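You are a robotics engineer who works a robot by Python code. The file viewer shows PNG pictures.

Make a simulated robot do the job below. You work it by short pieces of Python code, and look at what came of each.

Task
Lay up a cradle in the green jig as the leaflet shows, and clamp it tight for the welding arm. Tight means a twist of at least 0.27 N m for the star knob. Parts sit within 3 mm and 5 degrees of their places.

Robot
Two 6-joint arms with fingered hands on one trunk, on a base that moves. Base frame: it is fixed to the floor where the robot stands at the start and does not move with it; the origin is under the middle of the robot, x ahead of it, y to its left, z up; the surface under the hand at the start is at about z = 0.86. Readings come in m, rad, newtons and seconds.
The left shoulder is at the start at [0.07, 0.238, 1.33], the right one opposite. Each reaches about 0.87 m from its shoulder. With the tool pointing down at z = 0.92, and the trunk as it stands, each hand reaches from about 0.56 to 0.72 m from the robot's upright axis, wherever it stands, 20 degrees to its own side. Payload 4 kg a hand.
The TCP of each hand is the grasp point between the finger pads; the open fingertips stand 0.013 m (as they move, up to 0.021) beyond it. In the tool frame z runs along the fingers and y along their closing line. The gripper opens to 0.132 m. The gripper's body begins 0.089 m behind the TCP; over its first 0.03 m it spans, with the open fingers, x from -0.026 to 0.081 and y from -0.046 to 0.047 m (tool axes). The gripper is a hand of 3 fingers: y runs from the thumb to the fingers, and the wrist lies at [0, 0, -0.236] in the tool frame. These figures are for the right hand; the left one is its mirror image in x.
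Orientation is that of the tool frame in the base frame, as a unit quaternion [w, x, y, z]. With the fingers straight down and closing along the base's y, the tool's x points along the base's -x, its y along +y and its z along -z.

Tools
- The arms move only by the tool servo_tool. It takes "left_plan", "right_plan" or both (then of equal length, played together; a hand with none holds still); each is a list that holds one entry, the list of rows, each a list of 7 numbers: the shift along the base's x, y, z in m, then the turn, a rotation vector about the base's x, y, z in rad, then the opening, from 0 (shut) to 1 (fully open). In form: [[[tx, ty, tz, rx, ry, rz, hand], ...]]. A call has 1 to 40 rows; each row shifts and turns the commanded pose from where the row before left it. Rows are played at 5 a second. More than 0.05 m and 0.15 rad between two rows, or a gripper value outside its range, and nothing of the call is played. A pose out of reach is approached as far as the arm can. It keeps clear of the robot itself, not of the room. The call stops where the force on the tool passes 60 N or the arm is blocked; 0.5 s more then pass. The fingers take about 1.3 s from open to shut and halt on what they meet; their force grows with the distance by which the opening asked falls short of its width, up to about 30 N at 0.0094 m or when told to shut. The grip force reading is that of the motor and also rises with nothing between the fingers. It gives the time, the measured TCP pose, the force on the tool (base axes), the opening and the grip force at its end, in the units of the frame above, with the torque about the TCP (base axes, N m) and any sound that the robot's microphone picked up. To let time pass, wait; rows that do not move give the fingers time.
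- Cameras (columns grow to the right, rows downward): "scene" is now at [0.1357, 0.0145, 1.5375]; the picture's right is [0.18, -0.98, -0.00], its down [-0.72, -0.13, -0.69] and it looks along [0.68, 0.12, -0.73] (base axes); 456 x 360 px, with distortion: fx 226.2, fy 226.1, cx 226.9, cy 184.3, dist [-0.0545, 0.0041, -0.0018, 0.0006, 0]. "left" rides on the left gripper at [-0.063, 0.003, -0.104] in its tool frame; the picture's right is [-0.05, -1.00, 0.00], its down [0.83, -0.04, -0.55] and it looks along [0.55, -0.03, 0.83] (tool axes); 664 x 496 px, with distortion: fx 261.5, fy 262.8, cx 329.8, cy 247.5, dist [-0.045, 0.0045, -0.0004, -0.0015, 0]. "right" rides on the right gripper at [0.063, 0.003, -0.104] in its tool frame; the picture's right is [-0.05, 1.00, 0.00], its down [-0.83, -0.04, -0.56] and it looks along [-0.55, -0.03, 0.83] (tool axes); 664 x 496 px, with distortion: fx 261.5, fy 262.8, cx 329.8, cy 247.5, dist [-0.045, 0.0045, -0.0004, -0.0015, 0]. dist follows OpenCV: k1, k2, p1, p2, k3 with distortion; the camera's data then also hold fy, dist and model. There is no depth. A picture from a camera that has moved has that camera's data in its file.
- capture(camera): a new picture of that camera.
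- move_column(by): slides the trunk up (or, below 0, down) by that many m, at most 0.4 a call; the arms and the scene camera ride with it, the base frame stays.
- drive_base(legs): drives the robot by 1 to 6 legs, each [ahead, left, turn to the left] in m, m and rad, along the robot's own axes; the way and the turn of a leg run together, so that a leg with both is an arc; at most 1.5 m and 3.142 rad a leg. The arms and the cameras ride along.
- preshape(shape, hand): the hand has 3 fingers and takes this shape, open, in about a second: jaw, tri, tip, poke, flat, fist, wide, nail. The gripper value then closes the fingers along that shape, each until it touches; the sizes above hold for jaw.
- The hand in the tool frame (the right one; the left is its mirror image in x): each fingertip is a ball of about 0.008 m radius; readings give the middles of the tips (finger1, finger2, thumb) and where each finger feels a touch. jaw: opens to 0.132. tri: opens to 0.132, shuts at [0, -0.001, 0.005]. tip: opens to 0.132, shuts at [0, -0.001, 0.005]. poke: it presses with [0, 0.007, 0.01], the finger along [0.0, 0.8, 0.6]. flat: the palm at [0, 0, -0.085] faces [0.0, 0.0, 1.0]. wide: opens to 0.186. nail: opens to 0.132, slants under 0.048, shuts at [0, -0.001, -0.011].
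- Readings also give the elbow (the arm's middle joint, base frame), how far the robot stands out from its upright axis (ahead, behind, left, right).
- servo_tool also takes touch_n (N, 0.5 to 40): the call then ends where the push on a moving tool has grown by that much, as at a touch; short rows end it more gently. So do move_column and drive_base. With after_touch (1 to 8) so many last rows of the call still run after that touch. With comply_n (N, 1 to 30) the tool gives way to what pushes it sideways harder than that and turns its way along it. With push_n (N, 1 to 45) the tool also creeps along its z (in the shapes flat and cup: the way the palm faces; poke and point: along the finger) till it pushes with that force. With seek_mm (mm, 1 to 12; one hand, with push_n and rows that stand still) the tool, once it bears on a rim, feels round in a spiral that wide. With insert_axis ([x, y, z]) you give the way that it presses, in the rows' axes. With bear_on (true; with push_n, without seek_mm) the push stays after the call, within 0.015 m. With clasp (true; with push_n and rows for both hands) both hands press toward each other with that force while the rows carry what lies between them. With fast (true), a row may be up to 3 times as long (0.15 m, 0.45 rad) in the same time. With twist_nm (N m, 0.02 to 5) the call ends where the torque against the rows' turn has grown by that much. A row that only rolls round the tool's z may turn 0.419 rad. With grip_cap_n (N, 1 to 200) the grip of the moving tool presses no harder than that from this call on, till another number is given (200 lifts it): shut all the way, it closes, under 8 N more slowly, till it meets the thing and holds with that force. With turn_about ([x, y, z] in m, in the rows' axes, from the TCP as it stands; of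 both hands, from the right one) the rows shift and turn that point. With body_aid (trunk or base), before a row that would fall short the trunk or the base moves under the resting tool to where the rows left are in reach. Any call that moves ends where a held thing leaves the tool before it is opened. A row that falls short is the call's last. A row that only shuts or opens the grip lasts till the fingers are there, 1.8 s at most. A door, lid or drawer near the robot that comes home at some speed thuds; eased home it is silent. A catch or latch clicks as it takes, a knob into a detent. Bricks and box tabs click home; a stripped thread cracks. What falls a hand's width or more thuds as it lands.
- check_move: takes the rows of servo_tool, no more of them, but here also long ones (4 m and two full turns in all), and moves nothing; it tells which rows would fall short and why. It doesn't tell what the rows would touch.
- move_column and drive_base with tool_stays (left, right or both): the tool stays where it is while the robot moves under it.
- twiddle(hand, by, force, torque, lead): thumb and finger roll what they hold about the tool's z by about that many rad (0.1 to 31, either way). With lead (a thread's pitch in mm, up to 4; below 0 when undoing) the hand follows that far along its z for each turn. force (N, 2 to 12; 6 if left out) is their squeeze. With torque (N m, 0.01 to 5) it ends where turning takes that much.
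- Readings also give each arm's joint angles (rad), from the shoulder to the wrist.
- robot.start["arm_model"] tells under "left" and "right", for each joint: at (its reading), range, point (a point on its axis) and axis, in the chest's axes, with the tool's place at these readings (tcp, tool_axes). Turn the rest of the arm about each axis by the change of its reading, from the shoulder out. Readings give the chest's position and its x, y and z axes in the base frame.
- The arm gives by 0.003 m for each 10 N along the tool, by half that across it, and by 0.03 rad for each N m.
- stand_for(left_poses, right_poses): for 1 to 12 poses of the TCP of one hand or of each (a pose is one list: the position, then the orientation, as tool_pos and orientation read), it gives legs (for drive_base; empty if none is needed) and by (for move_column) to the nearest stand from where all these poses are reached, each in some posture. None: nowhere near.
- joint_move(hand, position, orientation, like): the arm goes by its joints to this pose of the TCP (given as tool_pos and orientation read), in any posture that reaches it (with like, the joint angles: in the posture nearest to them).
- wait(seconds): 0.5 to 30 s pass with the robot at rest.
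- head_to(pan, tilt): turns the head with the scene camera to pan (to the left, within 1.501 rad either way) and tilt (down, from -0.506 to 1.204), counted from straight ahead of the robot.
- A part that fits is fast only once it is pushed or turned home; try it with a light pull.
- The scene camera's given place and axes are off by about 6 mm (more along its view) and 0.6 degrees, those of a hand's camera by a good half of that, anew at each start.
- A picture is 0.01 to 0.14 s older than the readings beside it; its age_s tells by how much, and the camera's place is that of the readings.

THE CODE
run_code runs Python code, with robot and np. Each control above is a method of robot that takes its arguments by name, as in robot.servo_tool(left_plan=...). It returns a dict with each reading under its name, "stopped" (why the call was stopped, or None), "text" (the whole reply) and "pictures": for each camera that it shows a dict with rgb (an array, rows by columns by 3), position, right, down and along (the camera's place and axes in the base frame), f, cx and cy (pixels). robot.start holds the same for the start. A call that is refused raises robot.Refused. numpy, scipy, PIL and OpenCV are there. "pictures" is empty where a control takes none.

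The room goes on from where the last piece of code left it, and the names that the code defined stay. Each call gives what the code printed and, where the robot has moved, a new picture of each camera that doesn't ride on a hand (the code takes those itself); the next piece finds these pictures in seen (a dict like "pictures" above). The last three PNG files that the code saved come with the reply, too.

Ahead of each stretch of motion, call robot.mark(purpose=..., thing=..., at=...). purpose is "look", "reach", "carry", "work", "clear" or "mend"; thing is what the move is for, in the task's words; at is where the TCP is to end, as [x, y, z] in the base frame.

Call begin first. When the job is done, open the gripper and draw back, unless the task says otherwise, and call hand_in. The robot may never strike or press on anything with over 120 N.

Request:
begin()

```text
The code runs in /workdir/runs/start0.
t: 0.0
left_tool_pos: [0.3832, 0.3187, 1.1447]
left_orientation: [-0.001, 0.0, 1.0, 0.0]
left_force: [0.9, 0.3, 0.2]
left_ft_torque: [0.0, -0.01, -0.01]
left_finger_gap: 0.132
left_grip_force: 0.1
left_shape: jaw
left_fingertips: [[-0.0128, 0.0732, 0.0052], [0.0118, 0.0743, 0.0045], [-0.0001, -0.0752, 0.0046]]
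left_joint angles: [-0.216, 2.539, 0.0, 2.258, -0.85, 0.826, -1.059]
left_elbow: [0.1547, 0.4181, 1.5794]
right_tool_pos: [0.4107, -0.3613, 1.1597]
right_orientation: [-0.001, -0.001, 1.0, 0.001]
right_force: [0.3, 0.7, 0.9]
right_ft_torque: [0.02, 0.01, 0.03]
right_finger_gap: 0.1321
right_grip_force: 0.1
right_shape: jaw
right_fingertips: [[0.0121, 0.0736, 0.0045], [-0.0122, 0.0742, 0.0056], [-0.0005, -0.0753, 0.0034]]
right_joint angles: [-0.211, 2.409, 0.0, 2.107, -0.901, 0.986, 1.991]
right_elbow: [0.1489, -0.4551, 1.5569]
trunk travel left (down, up): [-0.775, 0.165]
robot x, y, heading: [0.0001, -0.0038, 0.004]
stands out: [0.471, 0.235, 0.494, 0.53]
chest position: [0.0027, -0.0003, 1.3294]
chest axes: [[1.0, 0.0, -0.0019], [0.0, 1.0, 0.0001], [0.0019, -0.0001, 1.0]]
head pan, tilt: [0.176, 0.813]
at 0 s; pictures: scene
```

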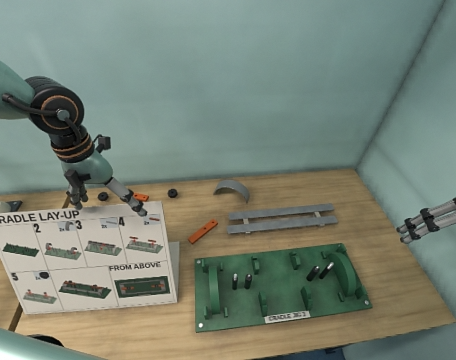

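```python
from PIL import Image
import cv2, os, json
print(robot.start.keys())
print(robot.start['arm_model'])
pics={}
for c in ['scene','left','right']:
    r=robot.capture(camera=c)
    p=r['pictures'][c]
    pics[c]=p
    print(c,{k:v for k,v in p.items() if k!='rgb'})
    im=Image.fromarray(p['rgb'])
    s=3 if c=='scene' else 2
    im.resize((im.width*s,im.height*s),Image.LANCZOS).save(f'{c}0.png')
```

```text
dict_keys(['stopped', 'text', 't', 'left_tool_pos', 'left_orientation', 'left_force', 'left_ft_torque', 'left_finger_gap', 'left_grip_force', 'left_shape', 'left_fingertips', 'left_joint angles', 'left_elbow', 'right_tool_pos', 'right_orientation', 'right_force', 'right_ft_torque', 'right_finger_gap', 'right_grip_force', 'right_shape', 'right_fingertips', 'right_joint angles', 'right_elbow', 'trunk travel left (down, up)', 'robot x, y, heading', 'stands out', 'chest position', 'chest axes', 'head pan, tilt', 'pictures', 'arm_model'])
{'left': {'at': [-0.21694, 2.54033, 0.0, 2.25933, -0.85085, 0.82519, -1.05959], 'range': [[-1.15192, 2.96706], [-0.40143, 2.56563], [0.0, 0.0], [0.03491, 2.51327], [-2.86234, 2.86234], [-2.00713, 2.00713], [-3.00197, 3.00197]], 'point': [[0.0674, 0.168, 0.0005], [0.0674, 0.2378, 0.0005], [0.0843, 0.2923, 0.078], [0.153, 0.4192, 0.2524], [0.2405, 0.396, 0.1986], [0.3784, 0.3189, 0.0535], [0.3786, 0.3189, -0.0015]], 'axis': [[0.0, -1.0, 0.0001], [0.977, 0.0, -0.2133], [0.0, 0.0, 0.0], [-0.1207, 0.8245, -0.5528], [-0.6427, 0.3595, 0.6765], [0.4892, 0.8722, 0.0013], [-0.0028, 0.0001, 1.0]], 'slides': [False, False, False, False, False, False, False], 'tcp': [0.3791, 0.3188, -0.1828], 'tool_axes': [[-1.0, 0.0, -0.0028], [0.0, 1.0, -0.0001], [0.0028, -0.0001, -1.0]]}, 'right': {'at': [-0.21101, 2.4089, 0.0, 2.10679, -0.90042, 0.98594,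 1.99194], 'range': [[-1.15192, 2.96706], [-0.40143, 2.56563], [0.0, 0.0], [0.03491, 2.51327], [-2.86234, 2.86234], [-2.00713, 2.00713], [-3.00197, 3.00197]], 'point': [[0.0674, -0.1677, 0.0006], [0.0674, -0.2375, 0.0006], [0.0822, -0.3018, 0.0705], [0.1461, -0.4519, 0.2275], [0.242, -0.4346, 0.1875], [0.4055, -0.3614, 0.0696], [0.4057, -0.3613, 0.0146]], 'axis': [[0.0, -1.0, 0.0001], [-0.9782, 0.0, 0.2075], [0.0, 0.0, 0.0], [0.1388, 0.7434, 0.6542], [0.7623, 0.3415, -0.5498], [-0.4091, 0.9125, -0.0005], [0.0028, 0.0007, -1.0]], 'slides': [False, False, False, False, False, False, False], 'tcp': [0.4062, -0.3612, -0.1667], 'tool_axes': [[-1.0, -0.0003, -0.0028], [-0.0003, 1.0, 0.0007], [0.0028, 0.0007, -1.0]]}}
scene {'position': array([0.1357, 0.0145, 1.5375]), 'right': array([ 1.752e-01, -9.845e-01, -5.000e-04]), 'down': array([-0.7167, -0.1272, -0.6856]), 'along': array([ 0.675 ,  0.1205, -0.7279]), 'f': 226.2, 'cx': 226.9, 'cy': 184.3, 'fy': 226.1, 'dist': array([-0.0545,  0.0041, -0.0018,  0.0006,  0.    ]), 'model': 'radial', 'age_s': 0.03}
left {'position': array([0.4469, 0.3208, 1.2477]), 'right': array([ 5.310e-02, -9.986e-01, -8.000e-04]), 'down': array([-0.8293, -0.0446,  0.5571]), 'along': array([-0.5563, -0.0289, -0.8305]), 'f': 261.5, 'cx': 329.8, 'cy': 247.5, 'fy': 262.8, 'dist': array([-0.045 ,  0.0045, -0.0004, -0.0015,  0.    ]), 'model': 'radial', 'age_s': 0.035}
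right {'position': array([ 0.348 , -0.3577,  1.2643]), 'right': array([ 5.090e-02,  9.987e-01, -2.000e-04]), 'down': array([ 0.8315, -0.0423,  0.5538]), 'along': array([ 0.5531, -0.0284, -0.8327]), 'f': 261.5, 'cx': 329.8, 'cy': 247.5, 'fy': 262.8, 'dist': array([-0.045 ,  0.0045, -0.0004, -0.0015,  0.    ]), 'model': 'radial', 'age_s': 0.027}
at 0 s; pictures: scene0.png, left0.png, right0.png
```

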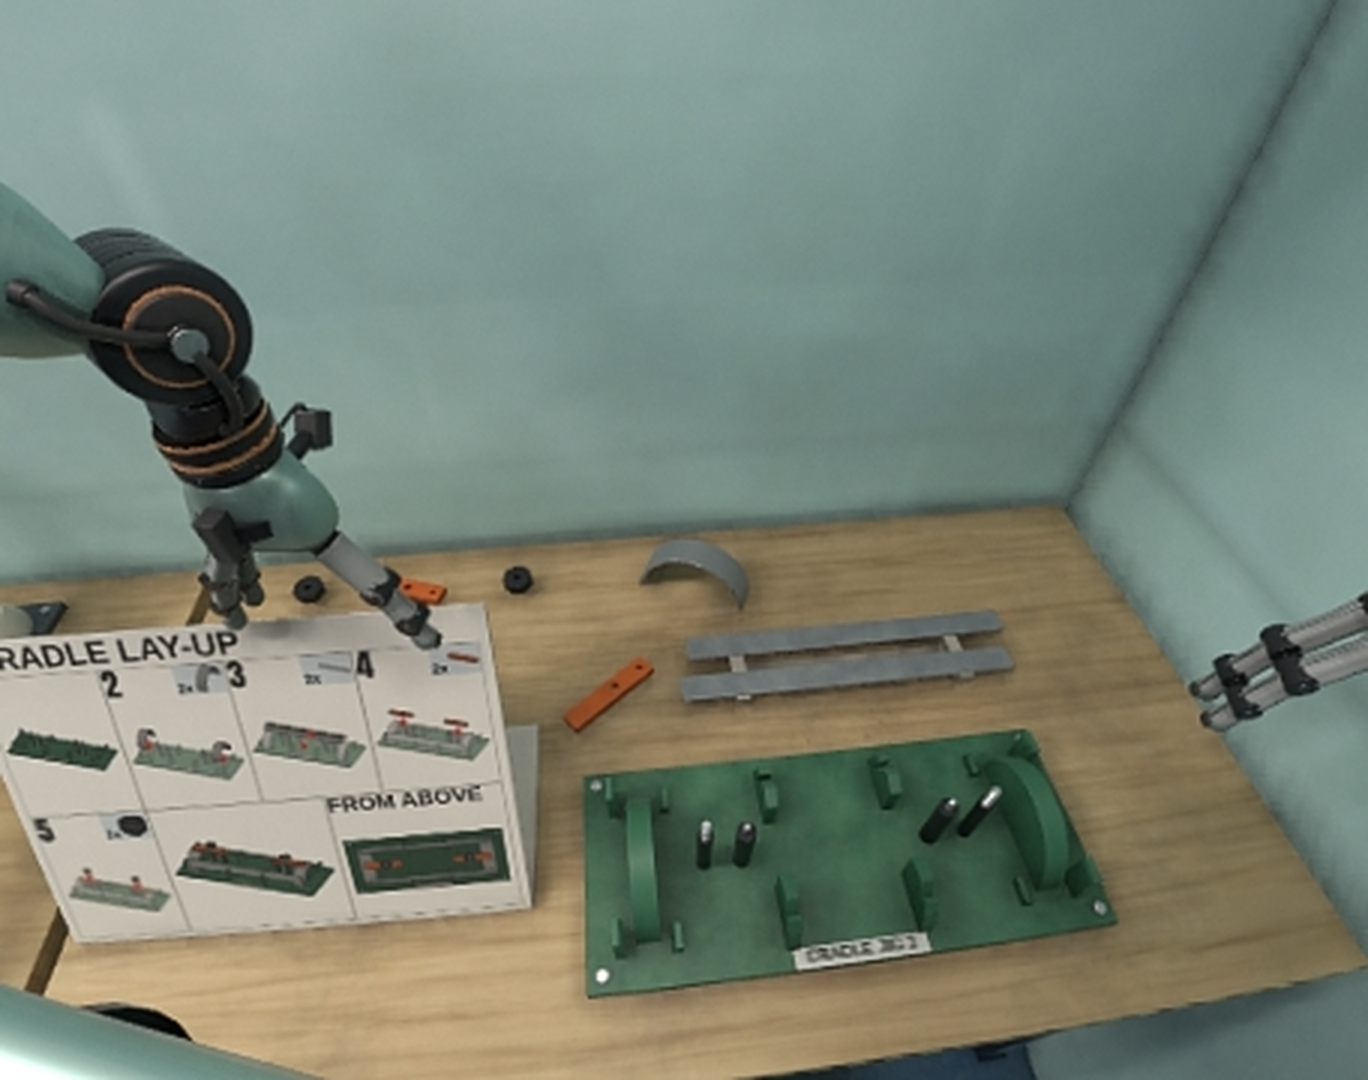

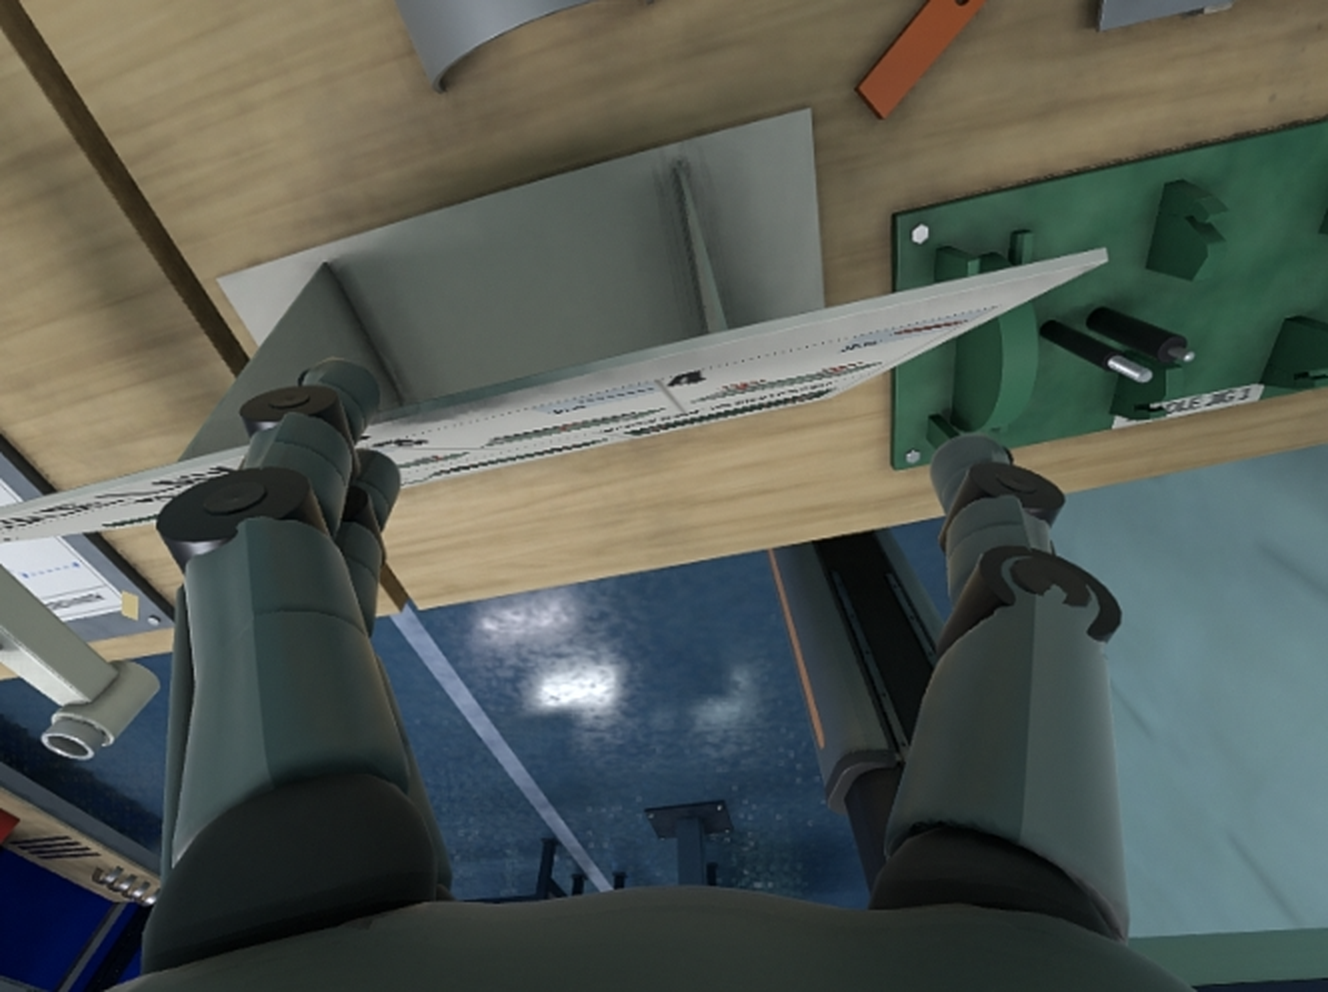

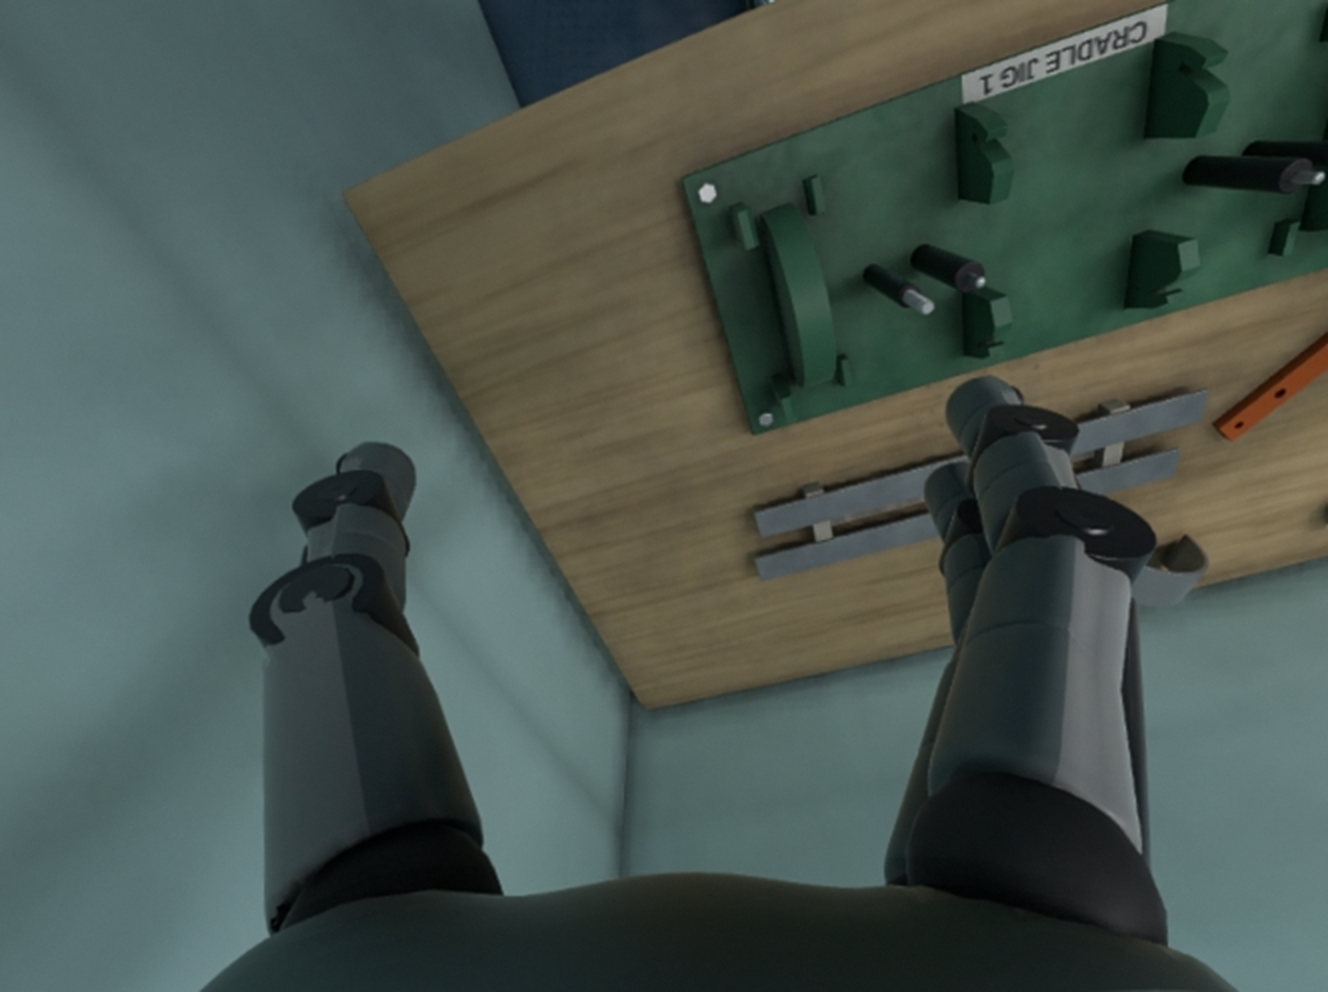

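```python
def cap(c,n=6):
    acc=None
    for i in range(n):
        p=robot.capture(camera=c)['pictures'][c]
        a=p['rgb'].astype(np.float32)
        acc=a if acc is None else acc+a
    q=dict(p); q['rgb']=np.clip(acc/n+0.5,0,255).astype(np.uint8); q['f32']=acc/n
    return q
def crop(p,box,s,name,gamma=1.0,grid=0):
    x0,y0,x1,y1=box
    a=p['rgb'][y0:y1,x0:x1].astype(np.float32)
    a=cv2.resize(a,None,fx=s,fy=s,interpolation=cv2.INTER_CUBIC)
    a=(np.clip(a/255,0,1)**gamma*255).astype(np.uint8).copy()
    if grid:
        for x in range((x0//grid+1)*grid,x1,grid):
            X=int((x-x0+0.5)*s); cv2.line(a,(X,0),(X,8),(255,255,0),1); cv2.putText(a,str(x),(X-10,20),0,0.4,(255,255,0),1)
        for y in range((y0//grid+1)*grid,y1,grid):
            Y=int((y-y0+0.5)*s); cv2.line(a,(0,Y),(8,Y),(255,255,0),1); cv2.putText(a,str(y),(10,Y+4),0,0.4,(255,255,0),1)
    Image.fromarray(a).save(name)
    return a
S0=cap('scene',10); L0=cap('left',4); R0=cap('right',4)
crop(S0,(0,195,185,320),8,'a.png')
crop(S0,(180,170,380,340),7,'b.png',0.8,10)
crop(R0,(330,0,664,320),4,'c.png',0.7,20)
```

```text
at 0 s; pictures: a.png, b.png, c.png
```

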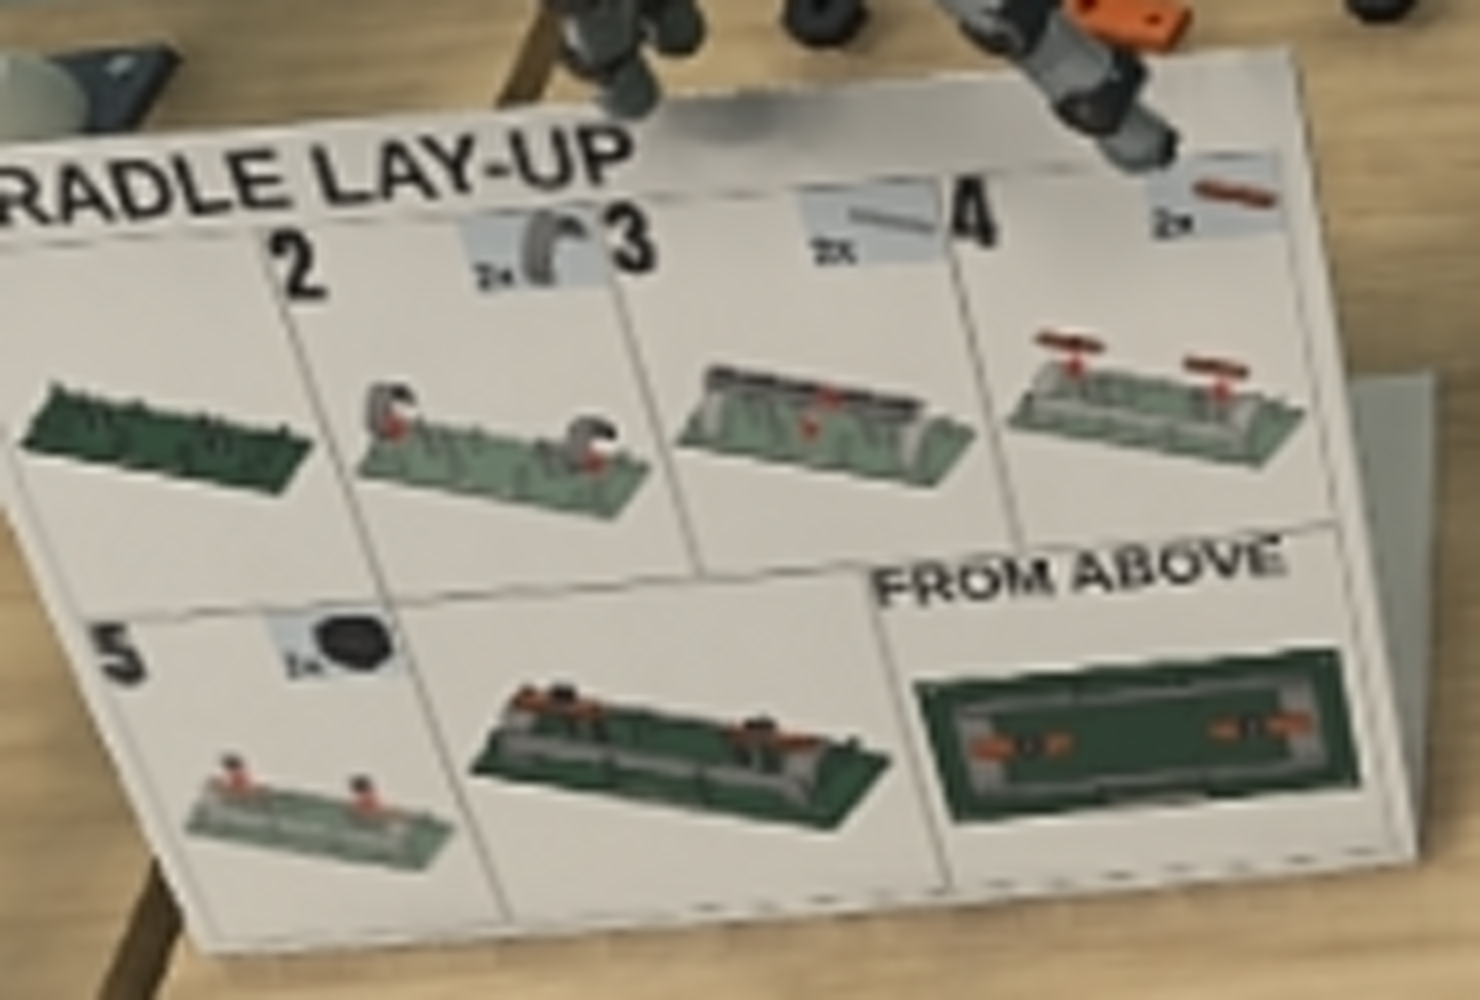

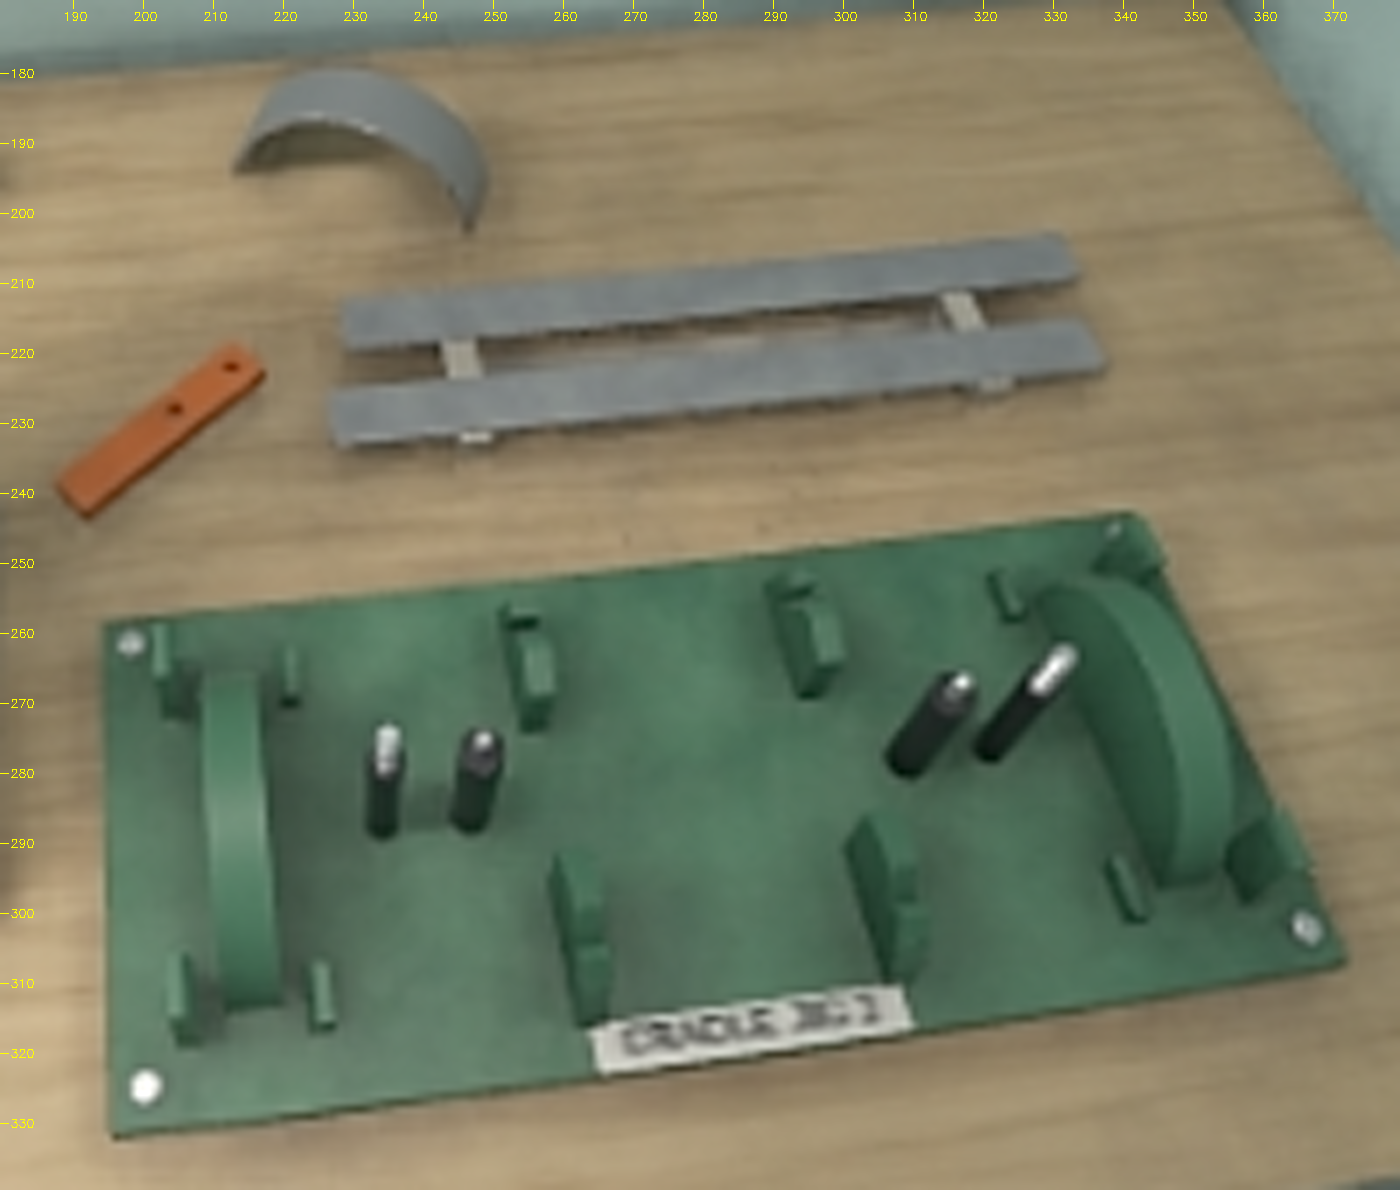

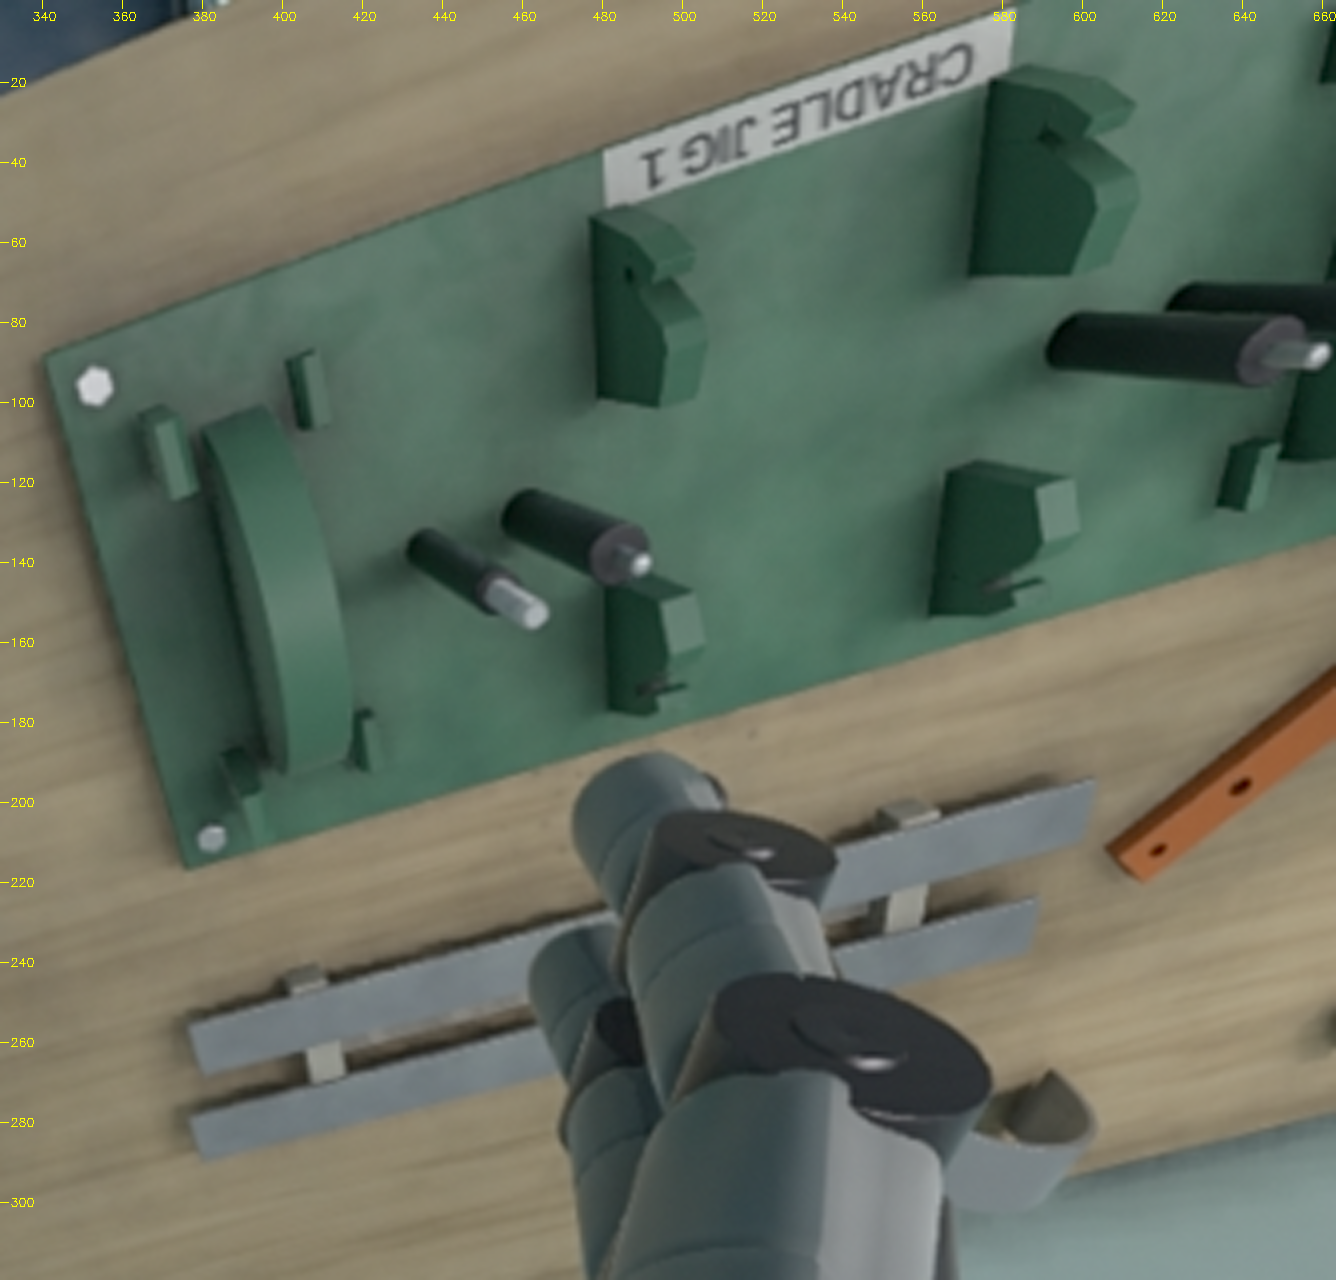

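```python
from scipy.spatial.transform import Rotation as Rot
from scipy.optimize import least_squares
np.set_printoptions(precision=4,suppress=True,linewidth=160)
def Kmat(p): return np.array([[p['f'],0,p['cx']],[0,p['fy'],p['cy']],[0,0,1.]])
def Rcam(p):
    R=np.array([p['right'],p['down'],p['along']],float)
    u,s,v=np.linalg.svd(R); return u@v
def ray(p,uv):
    x=cv2.undistortPointsIter(np.array([[uv]],float),Kmat(p),np.array(p['dist'],float),None,None,(cv2.TERM_CRITERIA_COUNT|cv2.TERM_CRITERIA_EPS,50,1e-10))[0,0]
    d=Rcam(p).T@np.array([x[0],x[1],1.]); return np.array(p['position'],float),d/np.linalg.norm(d)
def proj(p,X):
    X=np.atleast_2d(np.array(X,float))
    Xc=(X-np.array(p['position']))@Rcam(p).T
    x=Xc[:,0]/Xc[:,2]; y=Xc[:,1]/Xc[:,2]
    k1,k2,p1,p2,k3=p['dist']; r2=x*x+y*y; g=1+k1*r2+k2*r2**2+k3*r2**3
    xd=x*g+2*p1*x*y+p2*(r2+2*x*x); yd=y*g+p1*(r2+2*y*y)+2*p2*x*y
    return np.stack([p['f']*xd+p['cx'],p['fy']*yd+p['cy']],1)
def onz(p,uv,z):
    o,d=ray(p,uv); return o+d*(z-o[2])/d[2]
def tri(obs):
    A=np.zeros((3,3));b=np.zeros(3)
    for p,uv in obs:
        o,d=ray(p,uv); M=np.eye(3)-np.outer(d,d); A+=M;b+=M@o
    X=np.linalg.solve(A,b)
    return X,[np.round(proj(p,X)[0]-uv,1) for p,uv in obs]
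def c2p(box,s,xy): return (box[0]+(xy[0]+0.5)/s-0.5, box[1]+(xy[1]+0.5)/s-0.5)
sb=lambda x,y:c2p((180,170),7,(x,y))
rb=lambda x,y:c2p((330,0),4,(x,y))
lb=lambda x,y:c2p((0,0),2,(x,y))
print('boltNR',tri([(S0,sb(1306,928)),(R0,rb(94,386))]))
print('boltFR',tri([(S0,sb(1113,529)),(R0,rb(211,838))]))
print('boltNL',tri([(S0,sb(145,1087)),(L0,lb(912,457))]))
print('boltFL',tri([(S0,sb(131,643)),(L0,lb(920,233))]))
print('studR',tri([(S0,sb(1064,655)),(R0,rb(534,614))]))
print('pinR',tri([(S0,sb(962,682)),(R0,rb(640,563))]))
print('pinL',tri([(S0,sb(484,740)),(R0,rb(1319,353)),(L0,lb(1188,355))]))
print('studL',tri([(S0,sb(388,735)),(L0,lb(1145,375))]))
print('strap hole',tri([(S0,sb(175,408)),(R0,rb(1240,787))]))
print('strap hole2',tri([(S0,sb(232,367)),(R0,rb(1158,850))]))
print('strip1 R near',tri([(S0,sb(1108,368)),(R0,rb(190,1026))]))
print('strip1 L near',tri([(S0,sb(333,446)),(R0,rb(1095,780))]))
print('corner NR',tri([(S0,sb(1348,962)),(R0,rb(44,356))]))
print('corner FR',tri([(S0,sb(1135,511)),(R0,rb(187,869))]))
crop(L0,(400,0,664,260),5,'a.png',0.7,20)
crop(L0,(160,0,400,100),5,'b.png',0.8,20)
crop(S0,(80,170,260,260),8,'c.png',0.8,10)
```

```text
boltNR (array([ 0.3718, -0.3288,  0.8838]), [array([0.1, 0.1]), array([0.1, 0.2])])
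boltFR (array([ 0.5397, -0.2805,  0.8764]), [array([0.2, 1.2]), array([0.5, 2.3])])
boltNL (array([0.2474, 0.1037, 0.8776]), [array([ 0.2, -0.2]), array([-0.4,  0.2])])
boltFL (array([0.4121, 0.152 , 0.8816]), [array([ 0.1, -0.1]), array([-0.2,  0.2])])
studR (array([ 0.4277, -0.2129,  0.9696]), [array([0.1, 0.5]), array([0.2, 1.2])])
pinR (array([ 0.4179, -0.1783,  0.9556]), [array([0.1, 0.4]), array([0.2, 0.9])])
pinL (array([ 0.3673, -0.001 ,  0.9537]), [array([-0.1,  0.1]), array([-0.4,  0.6]), array([0.1, 0.2])])
studL (array([0.358 , 0.0337, 0.9674]), [array([-0. ,  0.1]), array([ 0.2, -0.1])])
strap hole (array([0.5357, 0.1641, 0.87  ]), [array([-0. ,  0.7]), array([0.2, 1.3])])
strap hole2 (array([0.564 , 0.1417, 0.8706]), [array([-0. ,  0.6]), array([0.1, 1.2])])
strip1 R near (array([ 0.6261, -0.2868,  0.8852]), [array([-0. ,  0.9]), array([0.1, 1.6])])
strip1 L near (array([0.5246, 0.0833, 0.879 ]), [array([-0. ,  0.3]), array([0.1, 0.5])])
corner NR (array([ 0.3626, -0.3445,  0.8802]), [array([0., 0.]), array([0., 0.])])
corner FR (array([ 0.5503, -0.2907,  0.8797]), [array([0.1, 0.8]), array([0.3, 1.6])])
at 0 s; pictures: a.png, b.png, c.png
```

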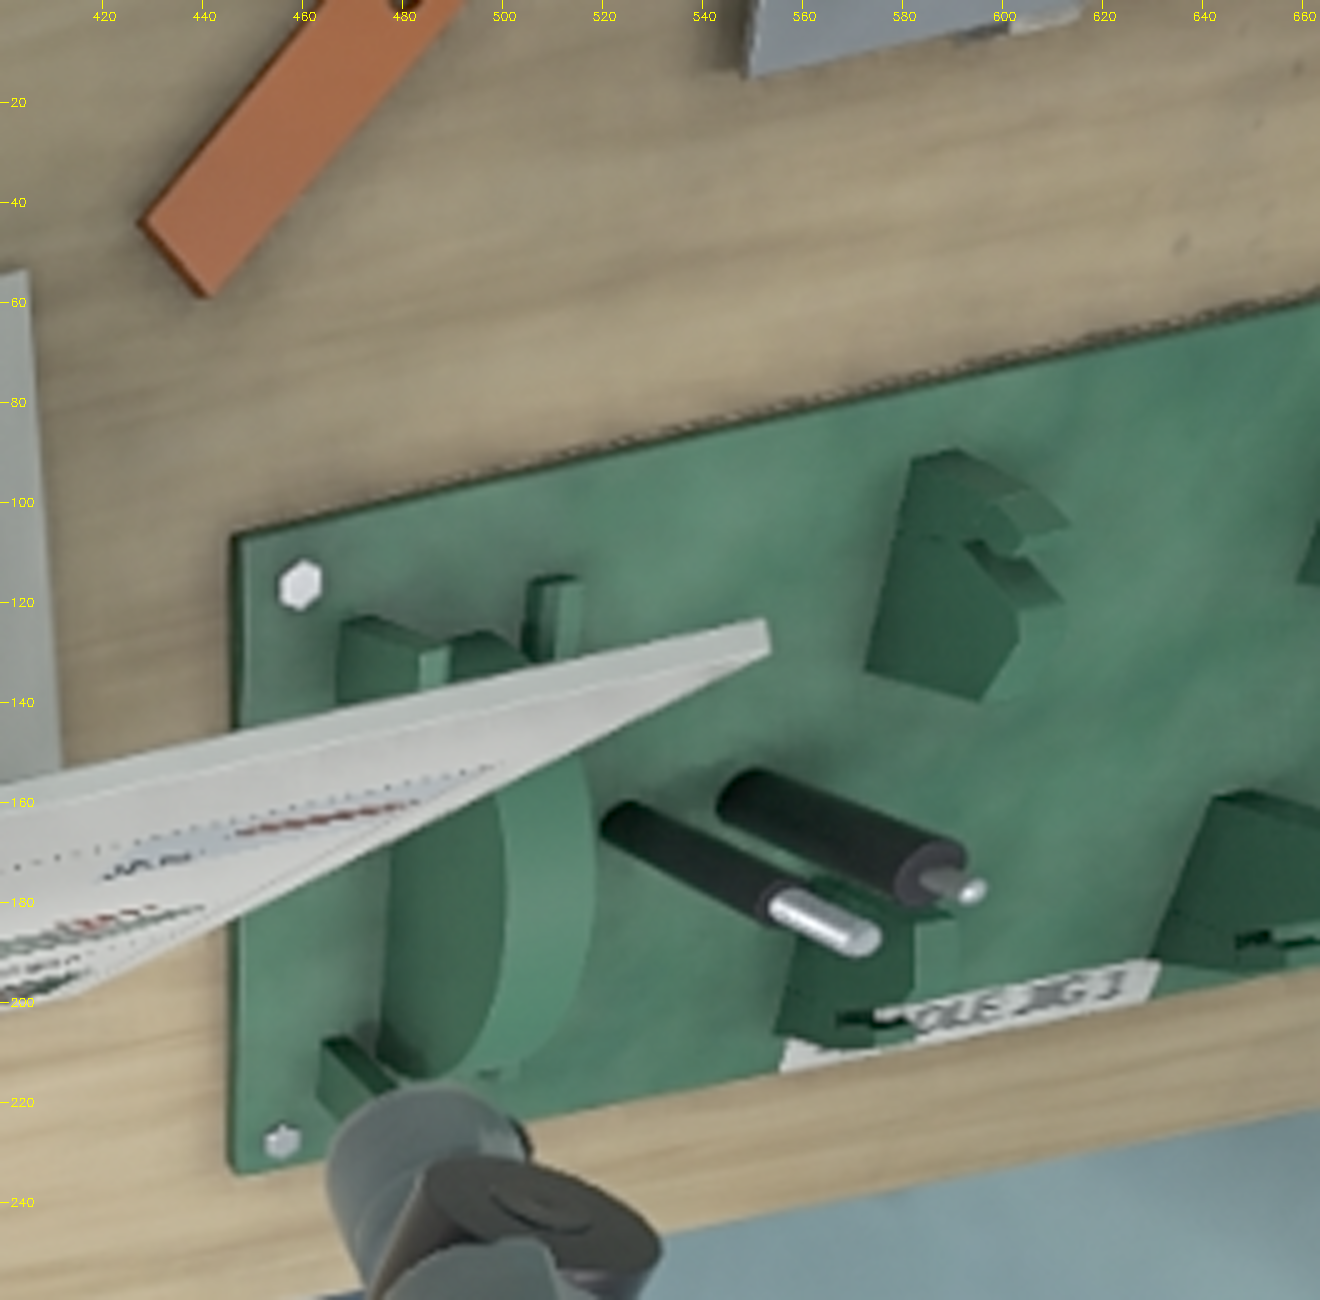

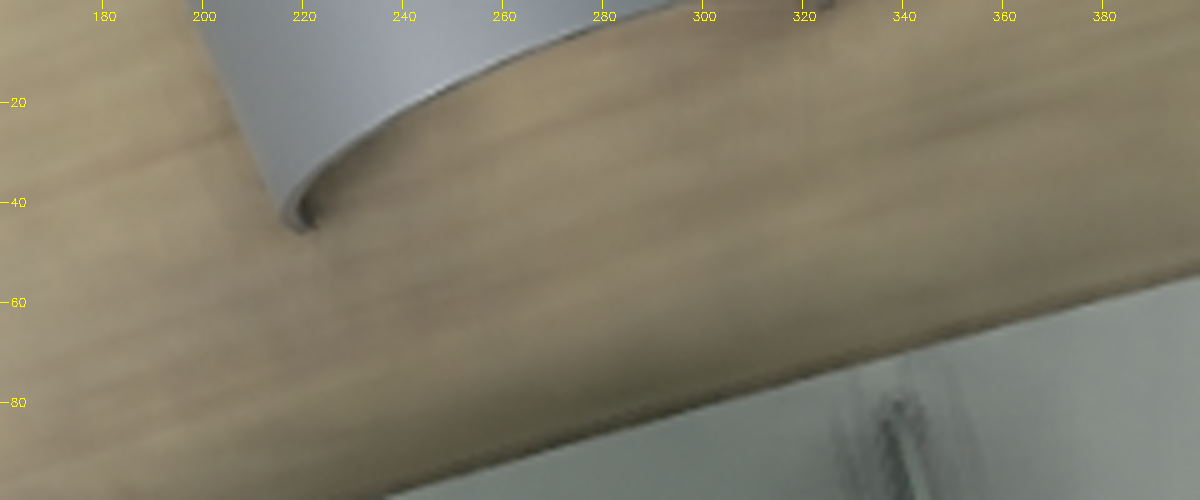

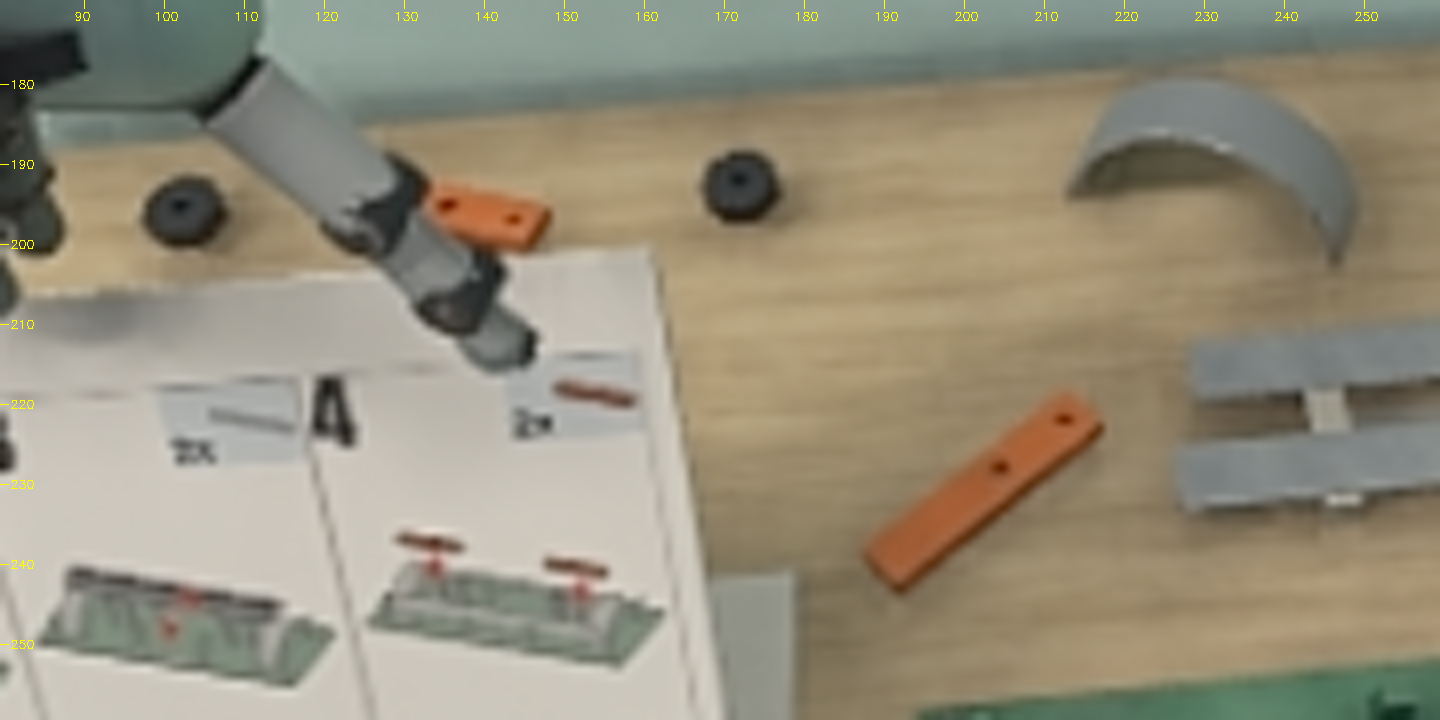

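```python
crop(R0,(560,5,664,165),9,'a.png',0.55,10)
crop(R0,(335,40,515,225),7,'b.png',0.55,10)
crop(L0,(540,70,664,220),9,'c.png',0.55,10)
```

```text
at 0 s; pictures: a.png, b.png, c.png
```

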